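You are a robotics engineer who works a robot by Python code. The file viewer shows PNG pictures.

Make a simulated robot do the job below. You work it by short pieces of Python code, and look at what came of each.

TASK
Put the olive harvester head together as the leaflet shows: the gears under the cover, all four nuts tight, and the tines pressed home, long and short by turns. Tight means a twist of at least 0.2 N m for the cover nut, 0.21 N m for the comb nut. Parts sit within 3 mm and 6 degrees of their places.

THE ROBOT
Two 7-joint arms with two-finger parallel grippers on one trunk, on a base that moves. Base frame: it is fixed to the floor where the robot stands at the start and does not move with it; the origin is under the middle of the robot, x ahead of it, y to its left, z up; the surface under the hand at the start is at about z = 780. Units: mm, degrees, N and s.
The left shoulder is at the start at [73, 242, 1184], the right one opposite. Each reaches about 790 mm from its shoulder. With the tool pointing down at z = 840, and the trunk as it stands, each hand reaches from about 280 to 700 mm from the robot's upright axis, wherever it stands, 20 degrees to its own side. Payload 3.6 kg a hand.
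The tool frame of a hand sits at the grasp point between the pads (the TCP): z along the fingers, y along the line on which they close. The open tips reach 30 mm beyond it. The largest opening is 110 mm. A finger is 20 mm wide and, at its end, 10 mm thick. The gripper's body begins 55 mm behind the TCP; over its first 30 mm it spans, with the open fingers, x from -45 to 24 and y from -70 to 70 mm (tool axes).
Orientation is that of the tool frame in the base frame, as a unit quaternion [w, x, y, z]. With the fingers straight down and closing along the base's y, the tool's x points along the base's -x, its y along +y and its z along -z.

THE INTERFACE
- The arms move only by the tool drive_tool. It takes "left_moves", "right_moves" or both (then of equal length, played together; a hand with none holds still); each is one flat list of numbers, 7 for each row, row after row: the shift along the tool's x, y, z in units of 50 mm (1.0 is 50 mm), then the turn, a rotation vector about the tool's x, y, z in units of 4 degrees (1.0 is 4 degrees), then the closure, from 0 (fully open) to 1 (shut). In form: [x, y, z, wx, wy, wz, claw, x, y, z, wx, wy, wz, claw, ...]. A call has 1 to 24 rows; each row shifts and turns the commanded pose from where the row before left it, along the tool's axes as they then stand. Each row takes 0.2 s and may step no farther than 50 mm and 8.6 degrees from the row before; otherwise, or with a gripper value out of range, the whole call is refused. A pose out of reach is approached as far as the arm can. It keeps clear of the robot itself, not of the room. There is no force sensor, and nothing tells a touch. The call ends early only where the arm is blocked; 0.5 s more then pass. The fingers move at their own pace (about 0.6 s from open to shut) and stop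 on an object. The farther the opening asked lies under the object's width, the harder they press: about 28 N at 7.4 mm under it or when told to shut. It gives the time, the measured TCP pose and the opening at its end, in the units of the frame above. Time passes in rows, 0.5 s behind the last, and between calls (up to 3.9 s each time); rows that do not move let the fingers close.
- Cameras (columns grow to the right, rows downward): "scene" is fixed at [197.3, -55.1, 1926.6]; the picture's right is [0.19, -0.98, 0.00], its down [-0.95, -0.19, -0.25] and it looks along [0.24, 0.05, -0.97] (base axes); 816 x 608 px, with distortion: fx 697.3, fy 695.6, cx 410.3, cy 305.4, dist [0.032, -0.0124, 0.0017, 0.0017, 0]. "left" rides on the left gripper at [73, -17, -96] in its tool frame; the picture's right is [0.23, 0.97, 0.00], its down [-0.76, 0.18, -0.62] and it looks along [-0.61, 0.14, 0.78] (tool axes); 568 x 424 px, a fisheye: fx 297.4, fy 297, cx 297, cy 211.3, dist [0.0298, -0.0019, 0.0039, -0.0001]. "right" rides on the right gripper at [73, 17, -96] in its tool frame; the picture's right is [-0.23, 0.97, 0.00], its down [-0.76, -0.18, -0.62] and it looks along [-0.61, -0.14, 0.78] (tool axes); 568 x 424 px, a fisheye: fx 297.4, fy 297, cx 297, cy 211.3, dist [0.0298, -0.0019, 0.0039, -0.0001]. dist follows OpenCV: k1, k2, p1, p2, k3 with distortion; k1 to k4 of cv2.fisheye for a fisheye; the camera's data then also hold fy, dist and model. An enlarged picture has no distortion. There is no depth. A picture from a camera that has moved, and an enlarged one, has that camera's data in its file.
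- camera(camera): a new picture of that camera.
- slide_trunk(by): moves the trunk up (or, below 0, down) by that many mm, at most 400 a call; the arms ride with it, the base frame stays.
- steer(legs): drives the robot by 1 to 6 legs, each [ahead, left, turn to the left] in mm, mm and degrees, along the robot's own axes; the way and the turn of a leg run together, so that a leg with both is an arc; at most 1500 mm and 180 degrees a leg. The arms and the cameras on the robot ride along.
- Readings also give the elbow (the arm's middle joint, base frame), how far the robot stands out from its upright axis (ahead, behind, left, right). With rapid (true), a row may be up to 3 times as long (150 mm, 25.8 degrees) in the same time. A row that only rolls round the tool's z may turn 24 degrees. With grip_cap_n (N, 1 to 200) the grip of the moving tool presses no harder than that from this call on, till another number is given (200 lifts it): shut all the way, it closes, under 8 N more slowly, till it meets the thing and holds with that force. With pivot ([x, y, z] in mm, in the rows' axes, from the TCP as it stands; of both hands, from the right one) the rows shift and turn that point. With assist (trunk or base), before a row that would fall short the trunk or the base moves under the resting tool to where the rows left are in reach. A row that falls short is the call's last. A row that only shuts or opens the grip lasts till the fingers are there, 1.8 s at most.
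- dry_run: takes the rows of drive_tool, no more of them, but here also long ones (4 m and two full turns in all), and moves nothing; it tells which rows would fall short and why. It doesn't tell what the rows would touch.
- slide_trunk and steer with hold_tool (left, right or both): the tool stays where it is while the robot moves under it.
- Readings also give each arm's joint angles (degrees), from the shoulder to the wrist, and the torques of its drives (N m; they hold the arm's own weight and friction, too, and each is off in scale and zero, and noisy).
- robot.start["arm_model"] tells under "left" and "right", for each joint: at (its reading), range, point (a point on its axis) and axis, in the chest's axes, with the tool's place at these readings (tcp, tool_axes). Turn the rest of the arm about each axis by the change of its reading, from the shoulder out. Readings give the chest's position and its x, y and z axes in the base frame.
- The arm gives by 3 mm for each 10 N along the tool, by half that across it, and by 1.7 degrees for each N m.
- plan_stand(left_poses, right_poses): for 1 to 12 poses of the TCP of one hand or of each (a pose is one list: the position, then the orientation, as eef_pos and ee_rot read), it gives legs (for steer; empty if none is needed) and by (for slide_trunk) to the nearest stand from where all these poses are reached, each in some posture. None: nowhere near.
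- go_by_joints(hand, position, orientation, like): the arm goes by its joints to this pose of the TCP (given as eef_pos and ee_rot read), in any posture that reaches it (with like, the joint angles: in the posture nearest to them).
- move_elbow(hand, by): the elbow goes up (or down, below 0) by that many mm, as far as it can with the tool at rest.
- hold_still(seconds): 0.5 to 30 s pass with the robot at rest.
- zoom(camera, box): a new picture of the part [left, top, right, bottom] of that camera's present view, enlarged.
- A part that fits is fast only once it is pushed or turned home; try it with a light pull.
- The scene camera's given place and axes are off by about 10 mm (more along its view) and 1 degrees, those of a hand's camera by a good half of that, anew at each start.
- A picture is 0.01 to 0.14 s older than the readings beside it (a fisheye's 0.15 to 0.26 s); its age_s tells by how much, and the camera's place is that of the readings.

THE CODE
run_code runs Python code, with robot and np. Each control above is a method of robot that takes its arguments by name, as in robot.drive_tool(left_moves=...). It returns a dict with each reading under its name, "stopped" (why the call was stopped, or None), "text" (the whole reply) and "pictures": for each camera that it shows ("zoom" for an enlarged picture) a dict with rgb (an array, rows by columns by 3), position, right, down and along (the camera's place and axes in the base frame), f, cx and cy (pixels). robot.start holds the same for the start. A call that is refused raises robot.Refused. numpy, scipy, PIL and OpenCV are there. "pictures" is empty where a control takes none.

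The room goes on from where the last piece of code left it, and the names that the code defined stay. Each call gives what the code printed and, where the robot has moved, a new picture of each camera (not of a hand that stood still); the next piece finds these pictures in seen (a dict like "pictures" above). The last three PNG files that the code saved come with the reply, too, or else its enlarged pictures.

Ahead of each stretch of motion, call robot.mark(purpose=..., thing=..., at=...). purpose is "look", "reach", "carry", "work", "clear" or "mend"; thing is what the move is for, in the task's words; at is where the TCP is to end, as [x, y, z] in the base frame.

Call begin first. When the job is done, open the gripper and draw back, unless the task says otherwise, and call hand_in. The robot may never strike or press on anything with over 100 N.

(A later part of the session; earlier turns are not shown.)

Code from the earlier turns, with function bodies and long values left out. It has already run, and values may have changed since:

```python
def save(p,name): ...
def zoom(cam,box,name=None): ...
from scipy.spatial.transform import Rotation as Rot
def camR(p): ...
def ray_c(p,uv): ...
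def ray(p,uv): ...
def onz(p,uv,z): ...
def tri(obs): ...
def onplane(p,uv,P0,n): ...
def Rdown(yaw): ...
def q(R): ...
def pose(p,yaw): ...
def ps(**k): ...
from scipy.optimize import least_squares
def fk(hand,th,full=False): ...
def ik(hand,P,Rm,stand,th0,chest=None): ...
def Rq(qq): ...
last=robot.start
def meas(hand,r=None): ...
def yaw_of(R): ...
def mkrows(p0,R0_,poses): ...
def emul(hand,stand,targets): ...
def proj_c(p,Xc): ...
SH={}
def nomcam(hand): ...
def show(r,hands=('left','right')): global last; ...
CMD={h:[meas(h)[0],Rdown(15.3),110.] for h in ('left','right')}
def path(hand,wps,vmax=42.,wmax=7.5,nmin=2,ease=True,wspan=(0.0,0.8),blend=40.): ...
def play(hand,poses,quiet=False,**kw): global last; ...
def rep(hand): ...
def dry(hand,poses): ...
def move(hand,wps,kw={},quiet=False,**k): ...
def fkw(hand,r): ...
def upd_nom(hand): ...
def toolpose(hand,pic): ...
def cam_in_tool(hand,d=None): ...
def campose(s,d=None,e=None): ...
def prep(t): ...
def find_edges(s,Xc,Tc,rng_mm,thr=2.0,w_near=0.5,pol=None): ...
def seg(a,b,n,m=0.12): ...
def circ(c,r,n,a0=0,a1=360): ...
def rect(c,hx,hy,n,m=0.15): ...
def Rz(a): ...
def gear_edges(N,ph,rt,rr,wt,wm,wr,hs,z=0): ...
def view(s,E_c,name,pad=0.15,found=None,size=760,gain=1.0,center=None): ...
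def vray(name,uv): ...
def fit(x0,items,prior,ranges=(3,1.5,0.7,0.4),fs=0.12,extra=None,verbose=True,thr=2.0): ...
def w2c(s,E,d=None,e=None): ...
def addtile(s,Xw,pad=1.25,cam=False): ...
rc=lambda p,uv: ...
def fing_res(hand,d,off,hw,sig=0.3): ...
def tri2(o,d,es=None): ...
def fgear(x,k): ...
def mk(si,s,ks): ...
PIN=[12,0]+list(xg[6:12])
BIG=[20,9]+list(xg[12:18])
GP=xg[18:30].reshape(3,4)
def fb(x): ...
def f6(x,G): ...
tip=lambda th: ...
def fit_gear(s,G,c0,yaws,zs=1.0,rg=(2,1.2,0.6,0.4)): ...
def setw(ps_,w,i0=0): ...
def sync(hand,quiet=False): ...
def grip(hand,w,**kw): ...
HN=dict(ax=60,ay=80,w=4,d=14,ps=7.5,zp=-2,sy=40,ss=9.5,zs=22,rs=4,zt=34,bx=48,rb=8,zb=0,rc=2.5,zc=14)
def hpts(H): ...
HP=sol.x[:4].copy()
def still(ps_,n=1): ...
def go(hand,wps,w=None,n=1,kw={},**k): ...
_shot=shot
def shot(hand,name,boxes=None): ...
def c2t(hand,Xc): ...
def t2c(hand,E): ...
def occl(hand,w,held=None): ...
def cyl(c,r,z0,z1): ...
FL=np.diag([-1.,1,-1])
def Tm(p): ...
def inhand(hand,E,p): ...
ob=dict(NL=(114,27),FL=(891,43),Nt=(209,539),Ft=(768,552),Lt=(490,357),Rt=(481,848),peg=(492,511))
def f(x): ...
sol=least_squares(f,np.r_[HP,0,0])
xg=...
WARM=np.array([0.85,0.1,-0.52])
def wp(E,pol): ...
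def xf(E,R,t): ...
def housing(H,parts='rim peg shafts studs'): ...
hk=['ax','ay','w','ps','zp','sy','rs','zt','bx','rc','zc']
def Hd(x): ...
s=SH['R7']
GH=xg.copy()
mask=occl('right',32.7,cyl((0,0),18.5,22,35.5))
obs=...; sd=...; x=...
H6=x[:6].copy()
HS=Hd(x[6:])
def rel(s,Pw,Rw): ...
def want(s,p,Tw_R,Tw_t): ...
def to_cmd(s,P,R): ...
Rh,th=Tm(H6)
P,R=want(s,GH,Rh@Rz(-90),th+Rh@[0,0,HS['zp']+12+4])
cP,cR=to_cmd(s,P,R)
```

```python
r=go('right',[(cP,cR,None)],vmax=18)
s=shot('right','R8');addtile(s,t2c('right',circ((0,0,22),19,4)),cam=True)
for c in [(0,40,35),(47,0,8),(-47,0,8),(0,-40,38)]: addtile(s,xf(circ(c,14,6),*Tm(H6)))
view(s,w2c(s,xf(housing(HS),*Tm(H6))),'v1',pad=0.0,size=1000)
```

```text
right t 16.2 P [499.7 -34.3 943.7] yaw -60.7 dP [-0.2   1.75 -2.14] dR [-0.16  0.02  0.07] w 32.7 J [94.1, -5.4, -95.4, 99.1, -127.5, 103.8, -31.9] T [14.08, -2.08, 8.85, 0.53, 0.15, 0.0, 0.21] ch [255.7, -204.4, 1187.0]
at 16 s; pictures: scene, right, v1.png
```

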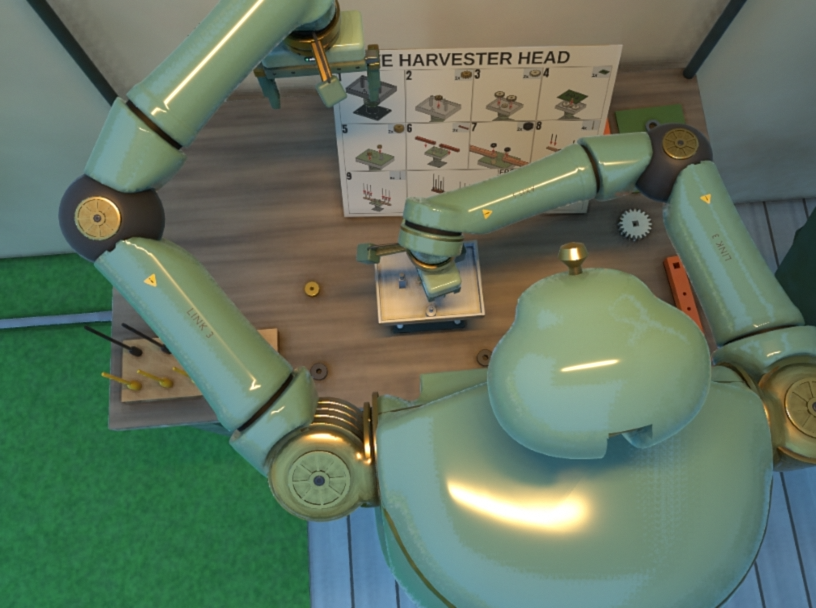

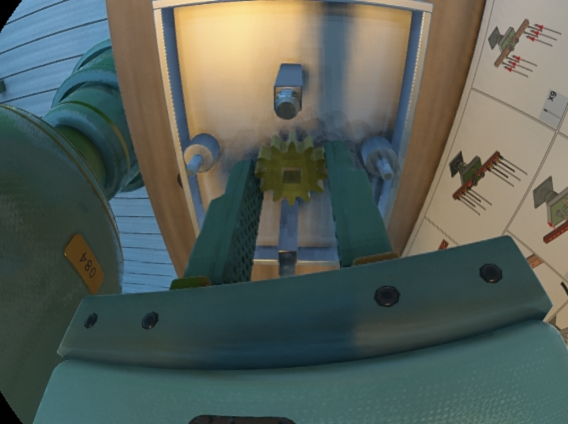

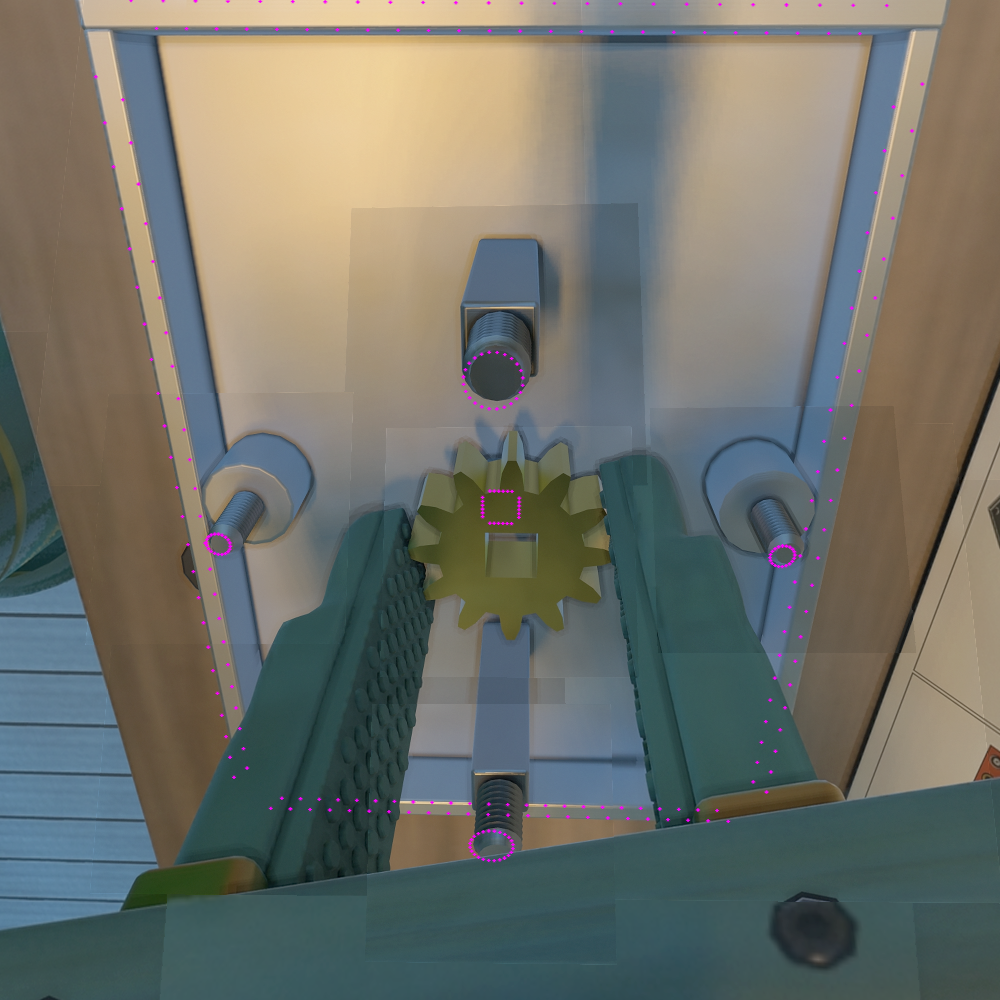

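```python
NOP=np.zeros(3)
def housing(H,parts='rim peg shafts studs sq'):
    ax,ay,w=H['ax'],H['ay'],H['w'];E=[]
    if 'rim' in parts: E+=[wp(rect((0,0,0),ax,ay,24,0.06),WARM),wp(rect((0,0,0),ax-w,ay-w,24,0.06),-WARM)]
    if 'peg' in parts: E+=[wp(rect((0,0,H['zp']),H['ps']/2,H['ps']/2,6,0.2),WARM)]
    for sg in (1,-1):
        if 'shafts' in parts: E+=[wp(circ((0,sg*H['sy'],H['zt']),H['rs'],24),NOP)]
        if 'studs' in parts: E+=[wp(circ((sg*H['bx'],0,H['zc']),H['rc'],20),NOP)]
        if 'sq' in parts:
            h=H['ss']/2;E+=[wp(seg((h,sg*H['sy']+h,H['zs']),(-h,sg*H['sy']+h,H['zs']),6,0.2),WARM)]
    return np.vstack(E)
HS.update(sy=40,rs=3.15,zt=42.3,ss=8.8,zs=29.6)
hk=['ax','ay','w','ps','zp','sy','rs','zt','bx','rc','zc','zs']
s7,s8=SH['R7'],SH['R8']
def hitem(s,i,mask,parts='rim peg shafts studs sq'): return (s,lambda x:w2c(s,xf(housing(Hd(x[:12]),parts),*Tm(x[12+6*i:18+6*i]))),mask)
x8,_,_=fit(H6,[(s8,lambda x:w2c(s8,xf(housing(HS,'rim'),*Tm(x))),mask)],[2,2,2,1,.3,.3],ranges=(2,1.2,0.7,0.4));print(x8)
x,sd,obs=fit(np.r_[[HS[k] for k in hk],H6,x8],[hitem(s7,0,mask),hitem(s8,1,mask)],[0.03,0.1,0.5,0.5,0.7,0.05,0.1,1,0.5,0.1,0.7,1]+[2,2,2,1,.3,.3]*2,ranges=(0.8,0.5,0.3,0.3))
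print(x[12:].reshape(2,6),sd);print(dict(zip(hk,x[:12].round(2).tolist())));H6=x[18:24].copy();HS=Hd(x[:12])
xg,sd,_=fit(GH,[(s8,lambda x:inhand('right',gear_edges(*PIN),x),occl('right',34.7))],[1,1,1,3,1.5,1.5],ranges=(0.8,0.4));print(xg,sd);GH=xg
E=w2c(s8,xf(housing(HS),*Tm(H6)));view(s8,E,'v1',pad=0.0,size=1000,found=obs[1][1])
Rh,th=Tm(H6);P,R=want(s8,GH,Rh@Rz(-90),th+Rh@[0,0,HS['zp']+12]);cP,cR=to_cmd(s8,P,R);print(cP-CMD['right'][0],np.degrees((cR*CMD['right'][1].inv()).as_rotvec()))
```

```text
n [106] med [0.03]
[499.01 -31.83 906.31  14.66  -0.08  -0.05]
n [234, 182] med [0.04 0.04]
[[498.35 -32.61 906.07  14.2   -0.13  -0.28]
 [499.01 -31.78 906.38  14.63  -0.09  -0.09]] [0.03 0.06 0.03 0.16 0.32 0.04 0.03 0.16 0.06 0.03 0.14 0.16 0.03 0.06 0.13 0.04 0.07 0.06 0.03 0.06 0.1  0.04 0.07 0.06]
{'ax': 59.48, 'ay': 79.53, 'w': 3.39, 'ps': 6.7, 'zp': -0.46, 'sy': 40.02, 'rs': 3.04, 'zt': 43.38, 'bx': 47.2, 'rc': 1.99, 'zc': 14.92, 'zs': 29.7}
n [121] med [0.03]
[ -0.07  -0.33  22.8  -14.95   0.07  -0.1 ] [0.22 0.07 0.37 0.16 0.4  0.38]
[-1.67  0.53 -3.89] [0.19 0.02 0.04]
at 16 s; pictures: v1.png
```

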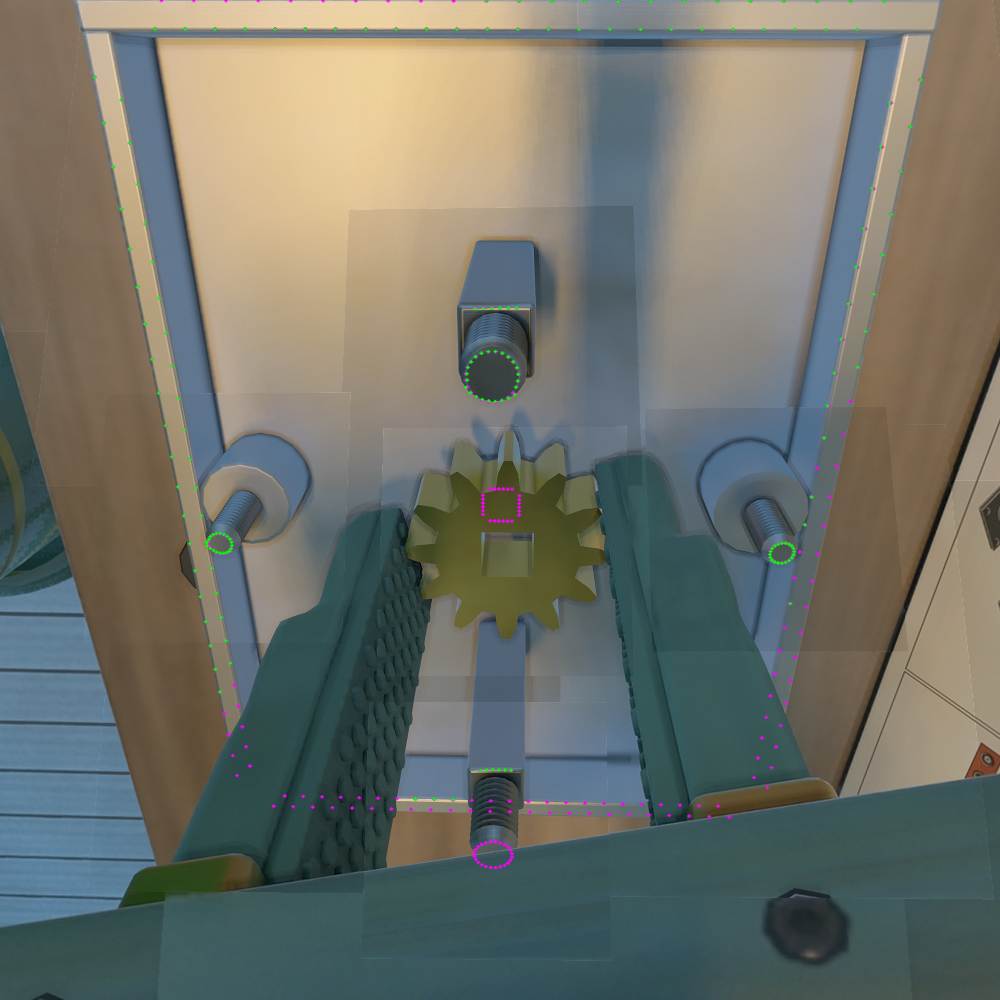

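```python
def fit_h(s,mask,model,H0=None,rg=(2,1.2,0.6,0.35,0.3),verbose=False):
    H0=H6 if H0 is None else H0
    x,sd,obs=fit(H0,[(s,lambda x:w2c(s,xf(model,*Tm(x))),mask)],[2,2,2,1,.3,.3],ranges=rg,verbose=verbose)
    I,M,N,D,Zc=obs[0];X=w2c(s,xf(model,*Tm(x)))[I,:3];rr=np.abs(((X[:,:2]/X[:,2:]-M)*N).sum(1)*Zc*Zc/D)
    print('housing',x,'sd',sd[:3],'inl',(rr<0.12).sum(),'/',len(rr));s['H']=x;s['obs']=obs[0];return x
def err(s,p,Rloc,tloc):
    """offset of the in-hand part from the place (housing frame), and the commanded pose that mends it"""
    Rh,th=Tm(s['H']);P,R=want(s,p,Rh@Rloc,th+Rh@np.array(tloc,float));cP,cR=to_cmd(s,P,R)
    d=cP-s['cmd'][0];print('to go',d,'turn',np.degrees((cR*s['cmd'][1].inv()).as_rotvec()));return cP,cR
def hshot(hand,name,cs=((0,40,35),(47,0,8),(-47,0,8),(0,-40,38)),held=None,boxes=None):
    s=shot(hand,name,boxes)
    if held is not None: addtile(s,t2c(hand,held),cam=True)
    for c in cs:
        E=xf(circ(c,14,6),*Tm(H6));uv=proj_c(s['base'],w2c(s,E)[:,:3]).mean(0)
        if 10<uv[0]<558 and 5<uv[1]<290: addtile(s,E)
    return s
c=CMD['right'];t1=cP+[0,0,1.2]
r=play('right',[((c[0]+t1)/2+[-0.4,0.1,0],cR,0),(t1,cR,0),(t1,cR,0)])
s=hshot('right','R9');H6=fit_h(s,mask,housing(HS));cP,cR=err(s,GH,Rz(-90),(0,0,HS['zp']+12))
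view(s,inhand('right',gear_edges(*PIN),GH),'v1',pad=0.3,size=500)
```

```text
right t 17.0 P [497.4 -34.3 942.5] yaw -60.7 dP [-0.83  1.22 -0.65] dR [-0.03  0.08  0.03] w 32.7 J [93.7, -5.2, -95.4, 99.6, -128.0, 103.3, -31.3] T [13.64, -2.12, 8.91, 0.98, 0.15, -0.08, 0.13] ch [255.8, -204.3, 1186.9]
housing [498.33 -32.71 906.26  14.49  -0.09  -0.08] sd [0.03 0.03 0.06] inl 166 / 182
to go [ 0.11  0.9  -2.17] turn [-0.29 -0.1  -0.01]
at 17 s; pictures: scene, v1.png
```

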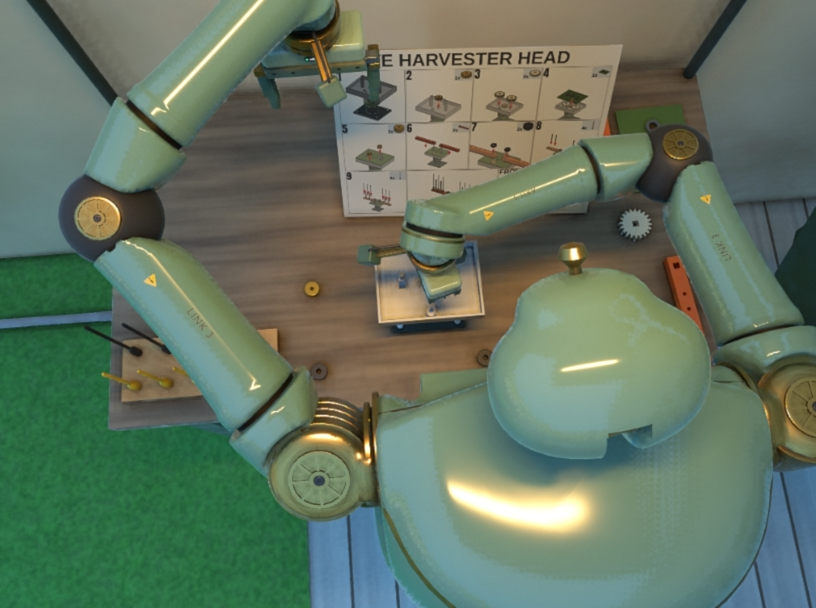

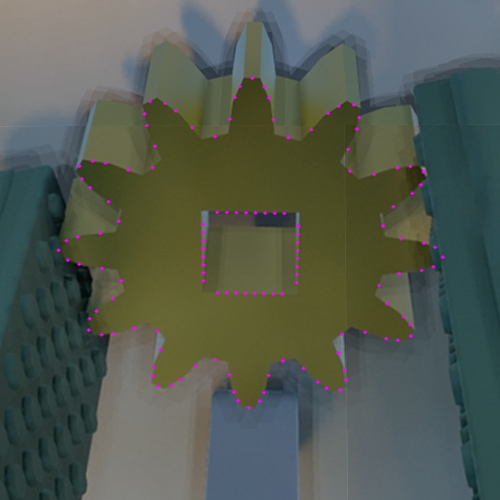

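```python
c=CMD['right'];cR=c[1]
r=play('right',[(cP+[0,0,1.6],cR,0),(cP+[0,0,0.3],cR,0),(cP+[0,0,-1.2],cR,0),(cP+[0,0,-2.5],cR,0),(cP+[0,0,-2.5],cR,0)])
s=hshot('right','R10',held=circ((0,0,22),19,4));H6=fit_h(s,mask,housing(HS))
xg,sd,_=fit(GH,[(s,lambda x:inhand('right',gear_edges(*PIN),x),occl('right',34.7))],[1,1,1,3,1.5,1.5],ranges=(0.8,0.4));print(xg)
cP,cR=err(s,GH,Rz(-90),(0,0,HS['zp']+12))
view(s,inhand('right',gear_edges(*PIN),GH),'v1',pad=0.3,size=500)
```

```text
right t 18.2 P [497.6 -33.2 936.5] yaw -60.7 dP [-0.74  1.42 -1.98] dR [-0.03  0.08  0.03] w 32.7 J [93.2, -5.3, -95.9, 99.2, -128.2, 102.9, -31.3] T [13.37, -1.53, 9.3, 1.18, 0.15, -0.15, 0.14] ch [255.8, -204.4, 1186.9]
housing [498.87 -34.06 904.09  14.65  -0.14  -0.06] sd [0.03 0.03 0.07] inl 161 / 177
n [121] med [0.03]
[ -0.12  -0.34  22.9  -14.94   0.09  -0.18]
to go [-0.34  0.23  1.8 ] turn [-0.3  -0.13  0.03]
at 18 s; pictures: scene, right, v1.png
```

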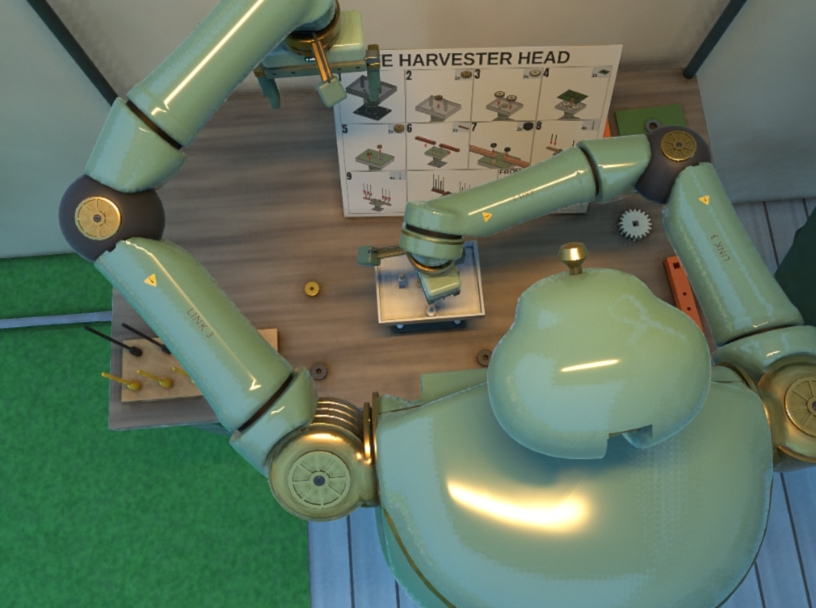

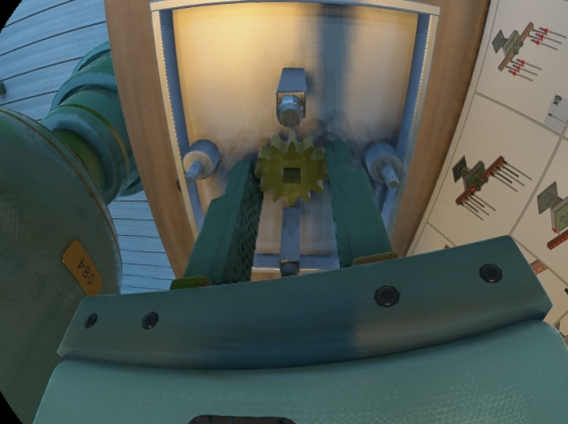

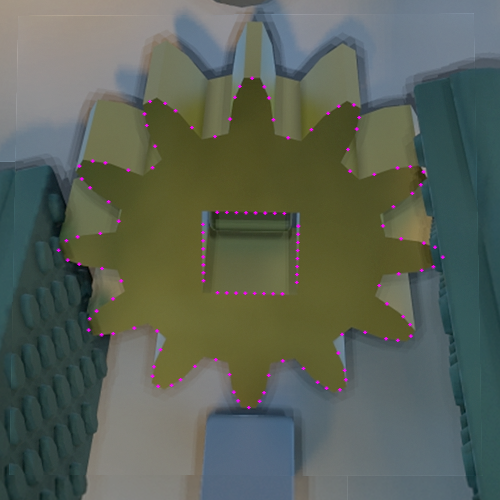

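```python
c=CMD['right'];p=c[0]+[-0.3,0.2,0];cR=c[1]
r=play('right',[(p+[0,0,-dz],cR,0) for dz in (3,7,11,13.5,13.5)])
s=hshot('right','R11',held=circ((0,0,22),19,4));H6=fit_h(s,mask,housing(HS))
xg,sd,_=fit(GH,[(s,lambda x:inhand('right',gear_edges(*PIN),x),occl('right',34.7))],[1,1,1,3,1.5,1.5],ranges=(1.5,0.8,0.4));print(xg)
cP,cR=err(s,xg,Rz(-90),(0,0,-2))
view(s,inhand('right',gear_edges(*PIN),xg),'v1',pad=0.6,size=600)
```

```text
right t 19.3 P [498.5 -32.1 927.2] yaw -60.7 dP [0.46 2.32 2.22] dR [-0.04 -0.18  0.03] w 32.7 J [92.2, -5.4, -96.9, 98.7, -128.8, 101.9, -31.0] T [12.53, -2.27, 7.31, 0.78, -0.1, -0.25, 0.16] ch [255.3, -204.7, 1187.1]
housing [497.93 -32.83 906.    14.68  -0.14  -0.13] sd [0.03 0.03 0.07] inl 149 / 171
n [120] med [0.03]
[ -0.11  -0.33  22.86 -14.94   0.06  -0.24]
to go [ 0.18  0.22 -0.62] turn [-0.21 -0.04  0.05]
at 19 s; pictures: scene, right, v1.png
```

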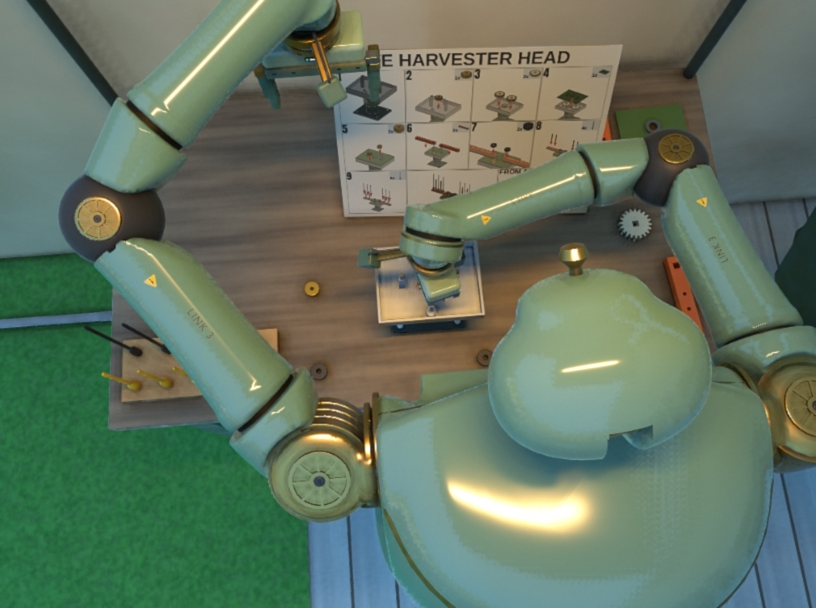

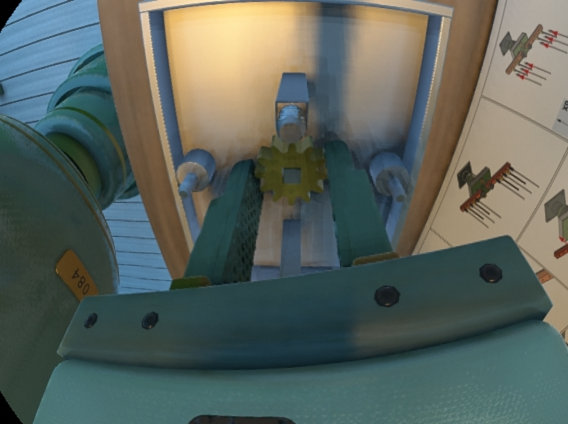

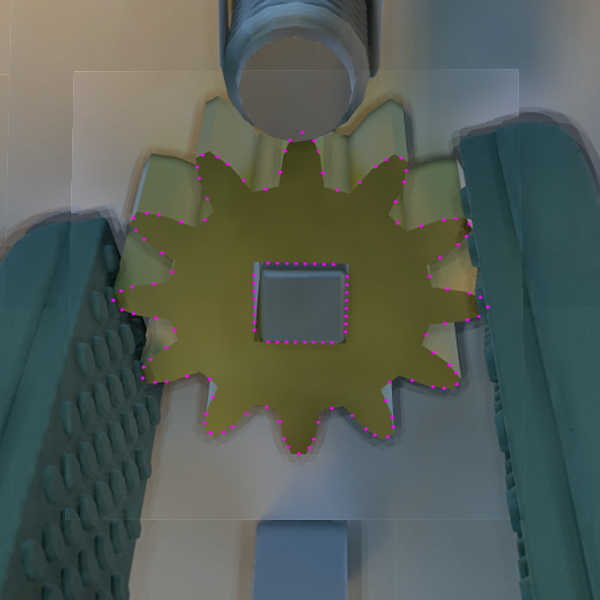

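```python
robot.mark(purpose='clear',thing='small gear',at=[498,-32,1000])
c=CMD['right'];r=play('right',[(c[0]+[0,0,1.5],c[1],41)]*2,quiet=True)
OFF=np.array([0.3,2,-0.5]);CMD['right'][0]=CMD['right'][0]+OFF   # mean offset of the readings from my bookkeeping
p=CMD['right'][0]
ps1=path('right',[(p+[0,0,30],None,None),(p+[0,0,80],None,None),((600,-230,990),-68,None),((690,-350,900),-73,None),((698,-362.2,836),-73.1,None)],blend=50,vmax=40)
ps1=[(a,b,41 if i<3 else 76) for i,(a,b,_) in enumerate(ps1)]
print(dry('right',ps1),len(ps1));print(np.array([a for a,_,_ in ps1]))
r=play('right',ps1[:3],quiet=True) if False else None
```

```text
every row is in reach 16
[[ 498.34  -32.42  945.21]
 [ 498.37  -32.47  982.6 ]
 [ 504.69  -44.77  999.4 ]
 [ 521.92  -78.24 1002.27]
 [ 538.84 -111.13  999.61]
 [ 555.77 -144.03  996.95]
 [ 572.69 -176.92  994.29]
 [ 589.83 -209.07  989.99]
 [ 607.74 -238.55  979.81]
 [ 626.46 -265.27  963.54]
 [ 645.54 -290.72  944.46]
 [ 664.69 -316.25  925.31]
 [ 683.21 -341.11  900.97]
 [ 693.03 -354.66  874.11]
 [ 696.42 -359.79  848.66]
 [ 698.   -362.2   836.  ]]
at 20 s; pictures: scene, right
```

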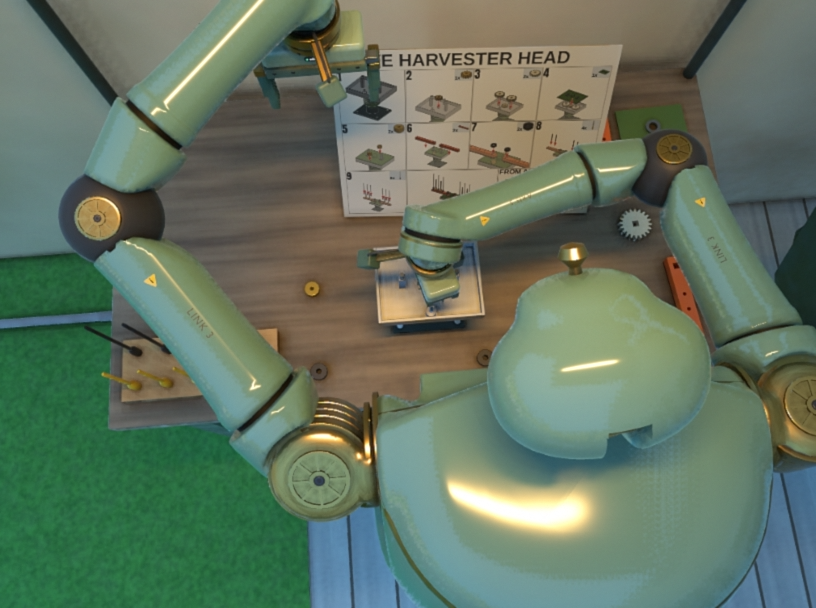

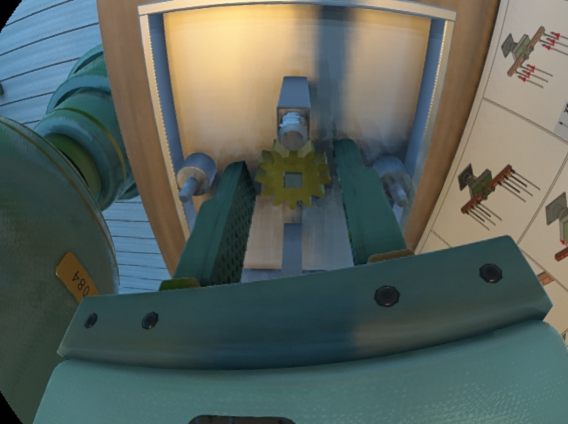

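```python
robot.mark(purpose='reach',thing='big gear',at=[698,-362.2,813])
ps1=[(p+[0,0,7],ps1[0][1],41),(p+[0,0,24],ps1[0][1],41)]+ps1[1:]
r=play('right',still(ps1))
def gear_shot(name,G,g,rad):
    s=shot('right',name,[[200,60,400,260]]);addtile(s,circ(g[:3],rad+2,8))
    x=fit_gear(s,G,g[:3],[g[3]],rg=(3,2,1.2,0.6,0.4));P,R=toolpose('right',s['base']);print('in tool',R.T@(x[:3]-P))
    view(s,w2c(s,xf(gear_edges(*G),Rz(x[3]),x[:3])),'v1',pad=0.6,size=450);return s,x
s,x=gear_shot('R12',BIG,GP[1],28)
```

```text
right t 24.2 P [ 696.3 -362.9  835.5] yaw -72.8 dP [-1.7 -0.7 -0.5] dR [-0.23 -0.12  0.25] w 75.8 J [84.5, 54.7, -102.3, 108.7, -130.3, 83.8, -58.4] T [13.71, 0.63, 8.46, 1.93, 0.08, 0.08, 0.17] ch [255.7, -204.6, 1187.3]
gear 187 / 192 [ 696.95 -361.47  790.51   16.9 ] [0.02 0.09 0.17 0.05]
in tool [ 0.82  1.16 45.67]
at 24 s; pictures: scene, right, v1.png
```

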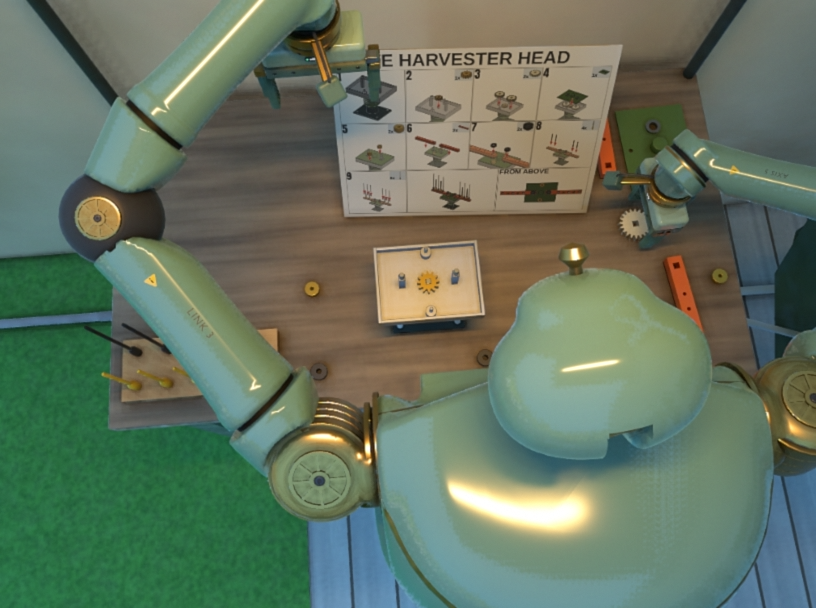

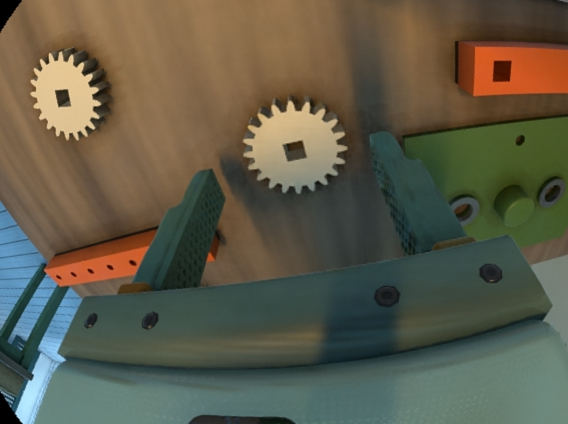

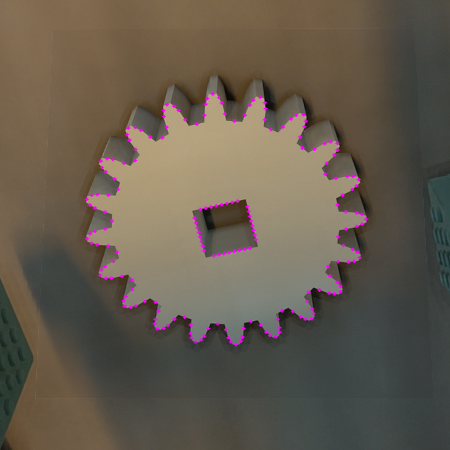

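```python
sfull=shot('right','R12f')
def descend(s,Pw,yaw,off,w,steps=(0.25,0.55,0.85,1.0),hand='right'):
    """bring the point Pw (frame of shot s) to 'off' in the tool frame, tool upright at yaw"""
    Rt=Rdown(yaw).as_matrix();cP,cR=to_cmd(s,np.array(Pw)-Rt@np.array(off,float),Rt);c=CMD[hand]
    ps_=[(c[0]+(cP-c[0])*np.array([min(1,2*a),min(1,2*a),a]),cR,w) for a in steps]
    return ps_
r=play('right',descend(s,x[:3],x[3]-90,(0,0,22),76))
r=grip('right',0)
s=shot('right','R13',[[200,80,380,260]]);addtile(s,t2c('right',circ((0,0,22),29,8)),cam=True)
def gear_inhand(s,G,p0,w):
    xg,sd,obs=fit(p0,[(s,lambda x:inhand('right',gear_edges(*G),x),occl('right',w+2))],[1,1,1,3,1.5,1.5],ranges=(2,1.2,0.7,0.4));print('in hand',xg);return xg
GH=gear_inhand(s,BIG,[0,0,22,0,0,0],last['right_grip_width'])
if 51<last['right_grip_width']<56 and abs(GH[2]-22)<3:
    Rh,th=Tm(H6);tg=th+Rh@[0,40,43.4+12+GH[2]+7];p=CMD['right'][0]
    robot.mark(purpose='carry',thing='big gear',at=list(th+Rh@[0,40,21]))
    r=go('right',[(p+[-3,4,70],None,None),((600,-215,1005),-75,None),((510,-45,1008),-75.4,None),(tg,-75.4,None)],blend=60)
    s=hshot('right','R14',held=circ((0,0,22),29,8));GH=gear_inhand(s,BIG,GH,53)
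    mask=occl('right',53,cyl((0,0),28.5,21,35.5));HM=housing(HS,'rim studs shafts')
    H6=fit_h(s,mask,HM,rg=(3,2,1.2,0.6,0.35,0.3));cP,cR=err(s,GH,Rz(-90),(0,40,43.4+12))
    view(s,w2c(s,xf(HM,*Tm(H6))),'v1',pad=0.0,size=800,found=s['obs'][1])
```

```text
right t 25.4 P [ 698.4 -360.6  813.2] yaw -73.3 dP [-0.51  0.52  0.87] dR [-0.34 -0.23  0.09] w 75.8 J [81.6, 53.0, -102.4, 105.5, -131.0, 81.0, -57.3] T [12.93, 1.21, 7.9, 1.71, 0.15, 0.03, 0.14] ch [255.7, -204.6, 1187.3]
right t 26.3 P [ 697.5 -362.8  812.1] yaw -73.3 dP [-1.41 -1.68 -0.23] dR [-0.37 -0.07  0.09] w 52.9 J [81.6, 53.1, -102.4, 105.5, -131.0, 81.0, -57.4] T [12.56, 0.35, 7.63, 1.57, 0.1, 0.14, 0.15] ch [255.6, -204.6, 1187.3]
n [188] med [0.02]
in hand [ 0.23 -0.29 22.05  0.05  0.24  0.23]
right t 29.9 P [488.4   6.2 991. ] yaw -75.3 dP [0.8  0.14 0.67] dR [-0.16 -0.02  0.1 ] w 52.9 J [98.2, -12.7, -90.3, 90.8, -125.5, 109.3, -21.3] T [12.93, -0.95, 9.3, 0.34, 0.18, -0.05, 0.14] ch [256.0, -204.4, 1186.5]
n [186] med [0.03]
in hand [ 0.23 -0.3  22.12  0.06  0.27  0.28]
housing [499.61 -32.92 905.83  14.63   0.05  -0.1 ] sd [0.07 0.05 0.13] inl 99 / 111
to go [ 1.98 -1.16 -7.81] turn [-0.19  0.13 -0.32]
at 30 s; pictures: scene, right, v1.png
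```

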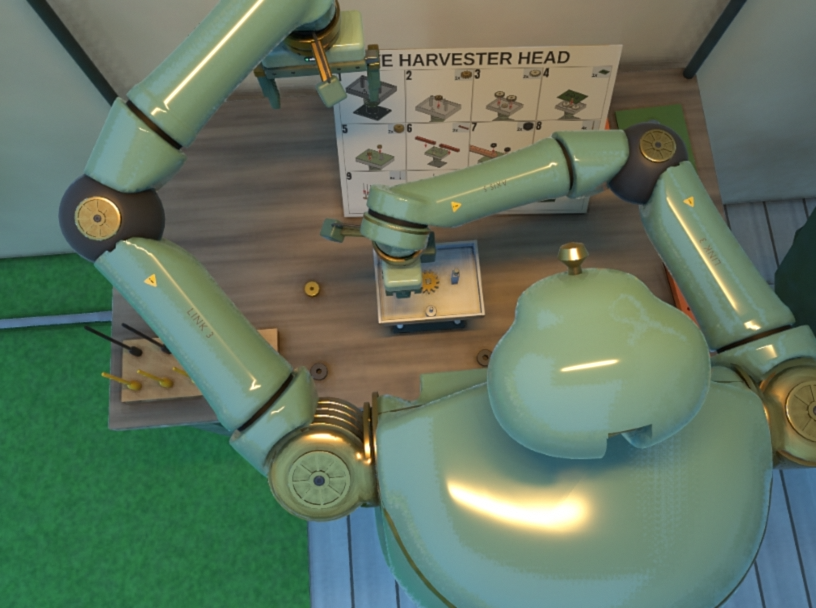

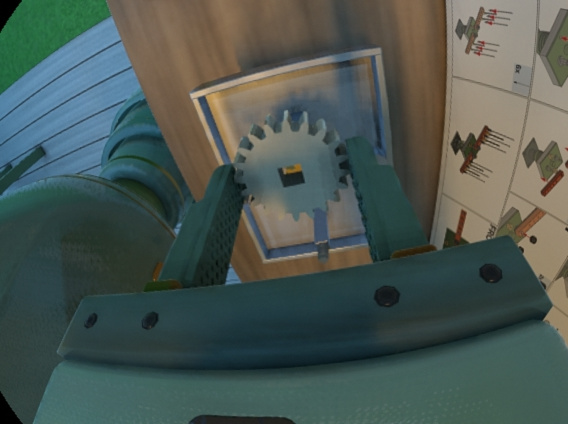

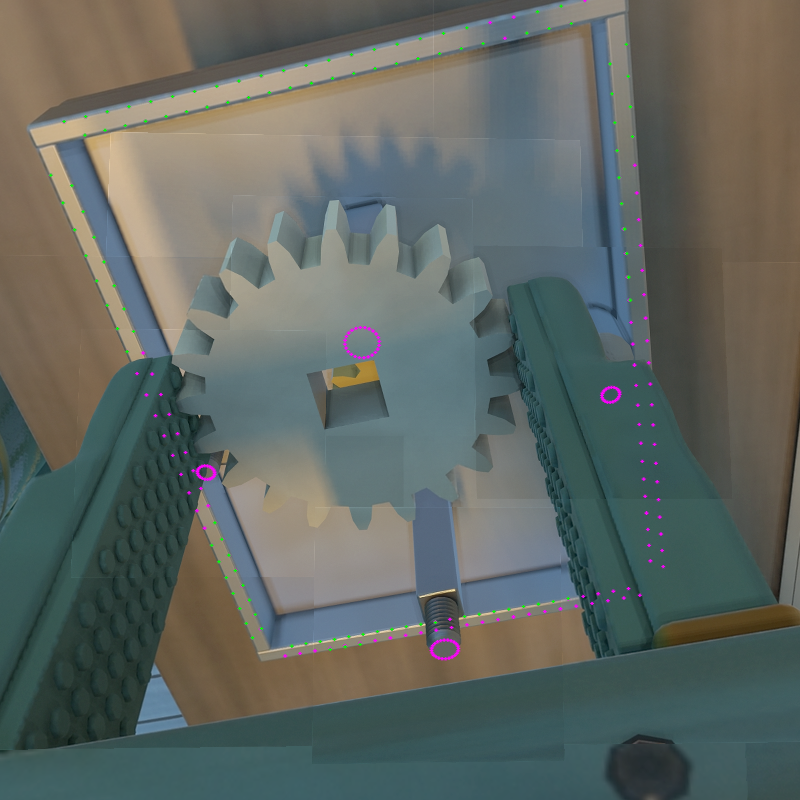

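```python
cR=Rdown(yaw_of(cR))*Rot.identity() if False else cR
r=play('right',[(cP+[0,0,dz],cR,0) for dz in (4,1,-4,-9,-12.2,-12.2)])
s=hshot('right','R15',held=circ((0,0,22),29,8));GH=gear_inhand(s,BIG,GH,53)
H6=fit_h(s,mask,HM);cP,cR=err(s,GH,Rz(-90),(0,40,29.7+12))
view(s,inhand('right',gear_edges(*BIG),GH),'v1',pad=0.2,size=500)
```

```text
right t 31.3 P [488.2   5.6 970.4] yaw -75.6 dP [-1.37  0.7   0.07] dR [ 0.1  -0.06  0.1 ] w 52.9 J [96.0, -12.5, -92.2, 90.4, -126.6, 107.3, -20.3] T [13.28, -1.6, 9.28, 0.71, 0.11, 0.02, 0.1] ch [255.9, -204.3, 1186.5]
n [186] med [0.03]
in hand [ 0.22 -0.29 22.13  0.03  0.15  0.33]
housing [497.78 -33.39 905.89  14.74  -0.22  -0.12] sd [0.07 0.05 0.18] inl 99 / 104
to go [-1.2  -0.31 -0.88] turn [-0.41 -0.09  0.18]
at 31 s; pictures: scene, right, v1.png
```

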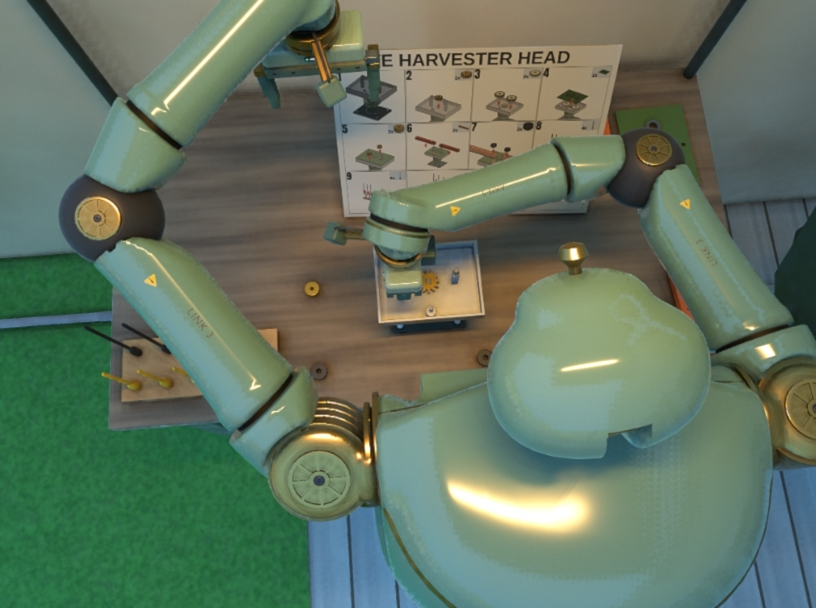

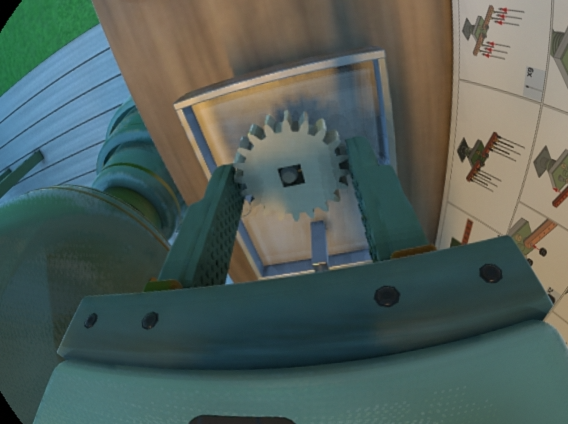

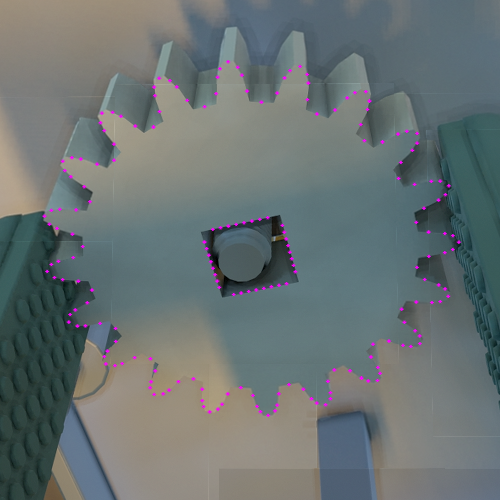

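```python
cR=CMD['right'][1]
r=play('right',[(cP+[0,0,dz],cR,0) for dz in (0.9,0,-1.5,-3,-3)])
s=hshot('right','R16',held=circ((0,0,22),29,8));GH=gear_inhand(s,BIG,GH,53)
H6=fit_h(s,mask,HM);cP,cR=err(s,GH,Rz(-90),(0,40,29.7+12))
view(s,inhand('right',gear_edges(*BIG),GH),'v1',pad=0.2,size=500)
```

```text
right t 32.5 P [488.4   4.3 965.8] yaw -75.6 dP [ 0.03 -0.29 -0.65] dR [ 0.19 -0.13  0.1 ] w 52.9 J [95.6, -12.5, -92.5, 90.8, -126.9, 107.0, -19.7] T [12.16, -1.09, 8.67, 1.3, 0.48, 0.42, 0.2] ch [256.0, -204.2, 1186.5]
n [188] med [0.03]
in hand [ 0.19 -0.3  22.18  0.08  0.24  0.25]
housing [498.7  -32.83 905.56  14.63  -0.31  -0.28] sd [0.07 0.05 0.19] inl 92 / 104
to go [0.23 0.46 2.82] turn [-0.51  0.    0.18]
at 33 s; pictures: scene, right, v1.png
```

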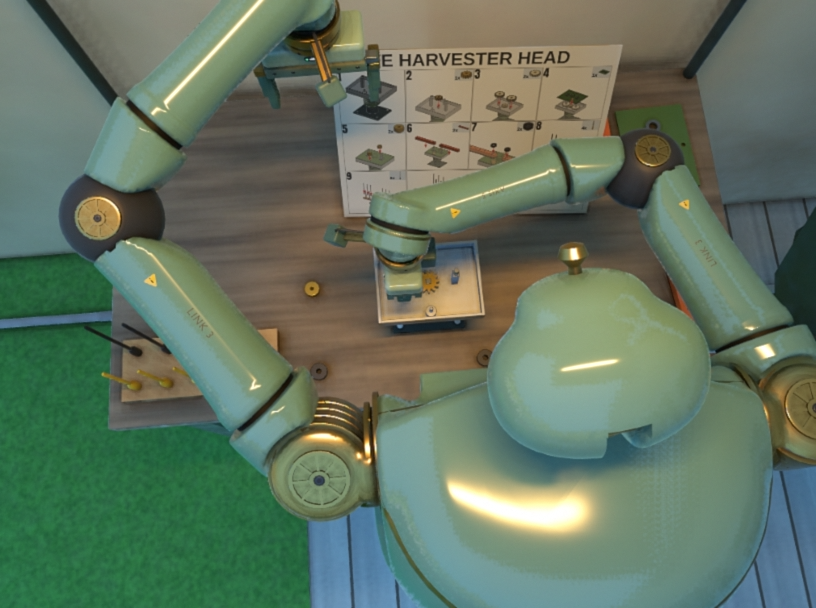

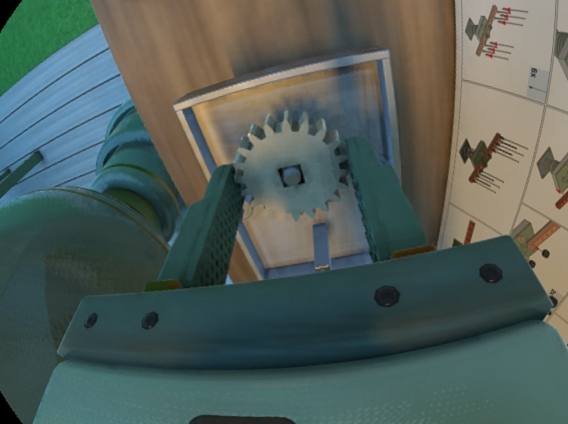

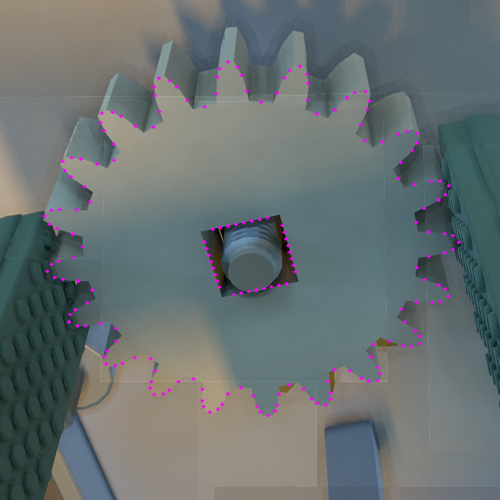

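```python
p=cP.copy();cR=Rot.from_rotvec(np.radians([-0.25,0,0.1]))*CMD['right'][1]
r=play('right',[(p+[0,0,-dz],cR,0) for dz in (7,14,21,27,30.5,33,34.5,34.5)])
s=hshot('right','R17',held=circ((0,0,22),29,8));GH=gear_inhand(s,BIG,GH,53)
H6=fit_h(s,mask,HM);cP,cR=err(s,GH,Rz(-90),(0,40,-1.4))
view(s,inhand('right',gear_edges(*BIG),GH),'v1',pad=0.6,size=600)
```

```text
right t 34.8 P [487.3   6.6 935.2] yaw -75.6 dP [-1.31  1.55  0.43] dR [-0.01  0.22  0.  ] w 52.9 J [92.3, -12.7, -95.4, 89.4, -128.2, 104.1, -19.2] T [13.77, -1.56, 8.71, 1.54, 0.55, 0.47, 0.18] ch [255.9, -204.0, 1186.5]
n [167] med [0.03]
in hand [ 0.22 -0.28 22.16  0.13  0.33  0.12]
housing [498.02 -33.59 905.91  14.65  -0.54  -0.23] sd [0.07 0.05 0.26] inl 76 / 89
to go [ 0.09  0.07 -8.05] turn [-0.28 -0.31  0.05]
at 35 s; pictures: scene, right, v1.png
```

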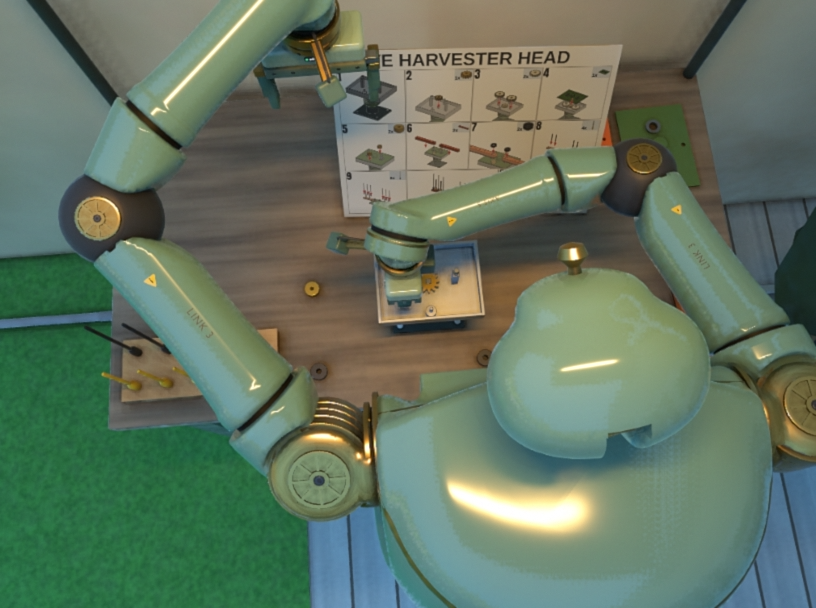

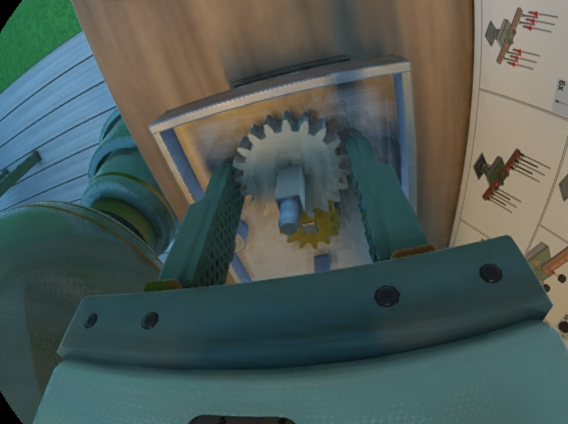

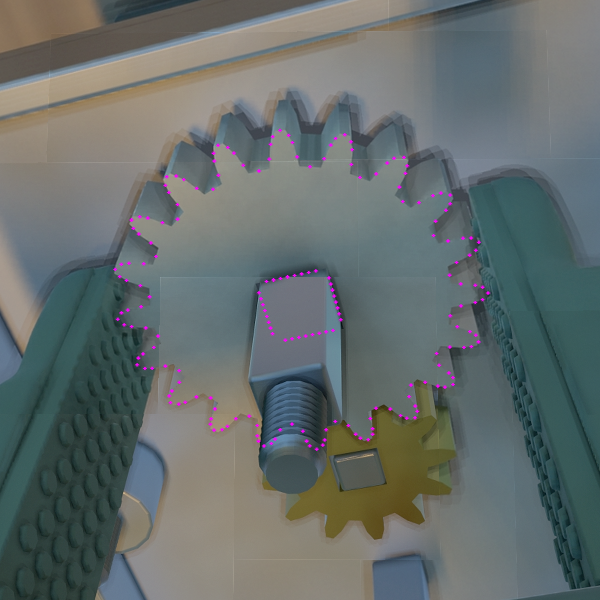

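```python
cR=CMD['right'][1];p=cP.copy()
r=play('right',[(p+[0,0,dz],cR,0) for dz in (4.5,1,-1.5,-1.5)])
s=hshot('right','R18',held=circ((0,0,22),29,8));GH=gear_inhand(s,BIG,GH,53)
H6=fit_h(s,mask,HM);cP,cR=err(s,GH,Rz(-90),(0,40,-1.4))
if abs(cP[2]-CMD['right'][0][2])<1:
    robot.mark(purpose='clear',thing='big gear',at=list(CMD['right'][0]+[0,0,70]))
    c=CMD['right'];p=c[0]+[0,0,1.2]
    r=play('right',[(p,c[1],62)]*2+[(p+[0,0,dz],c[1],62) for dz in (7,25)],quiet=True)
    robot.mark(purpose='reach',thing='big gear',at=[563.8,-328.6,813])
    ps1=path('right',[(p+[0,0,80],None,None),((545,-200,1000),-87,None),((562,-318,900),-93.5,None),((563.3,-328,836),-93.5,None)],blend=50,vmax=40)
    ps1=[(a,b,62 if i<2 else 76) for i,(a,b,_) in enumerate(ps1)];t=dry('right',ps1);print(t)
    if 'every' in t:
        r=play('right',still(ps1));s,x=gear_shot('R19',BIG,GP[2]+[-0.5,0.5,2,0],28)
```

```text
right t 35.7 P [488.1   4.2 927.8] yaw -75.6 dP [-0.59 -0.92  2.58] dR [0.24 0.17 0.  ] w 52.9 J [91.5, -12.7, -96.1, 89.2, -128.8, 103.3, -18.8] T [12.01, -1.94, 6.62, 1.67, 0.68, 0.57, 0.21] ch [255.7, -204.2, 1186.6]
n [171] med [0.03]
in hand [ 0.2  -0.29 22.18  0.11  0.26  0.07]
housing [499.11 -31.89 907.14  14.54  -0.56  -0.36] sd [0.07 0.05 0.25] inl 77 / 88
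to go [ 0.15  0.18 -0.62] turn [-0.48 -0.31  0.05]
every row is in reach
right t 40.7 P [ 562.7 -329.4  836.3] yaw -93.5 dP [-0.6 -1.4  0.3] dR [0.   0.16 0.01] w 75.7 J [78.5, 53.2, -104.8, 132.6, -147.3, 91.3, -13.8] T [9.99, -0.04, 6.54, 2.9, 0.11, 0.05, 0.2] ch [254.8, -204.6, 1188.5]
gear 187 / 192 [ 564.57 -327.06  789.59   -3.56] [0.04 0.08 0.16 0.05]
in tool [ 1.67  0.61 45.32]
at 41 s; pictures: scene, right, v1.png
```

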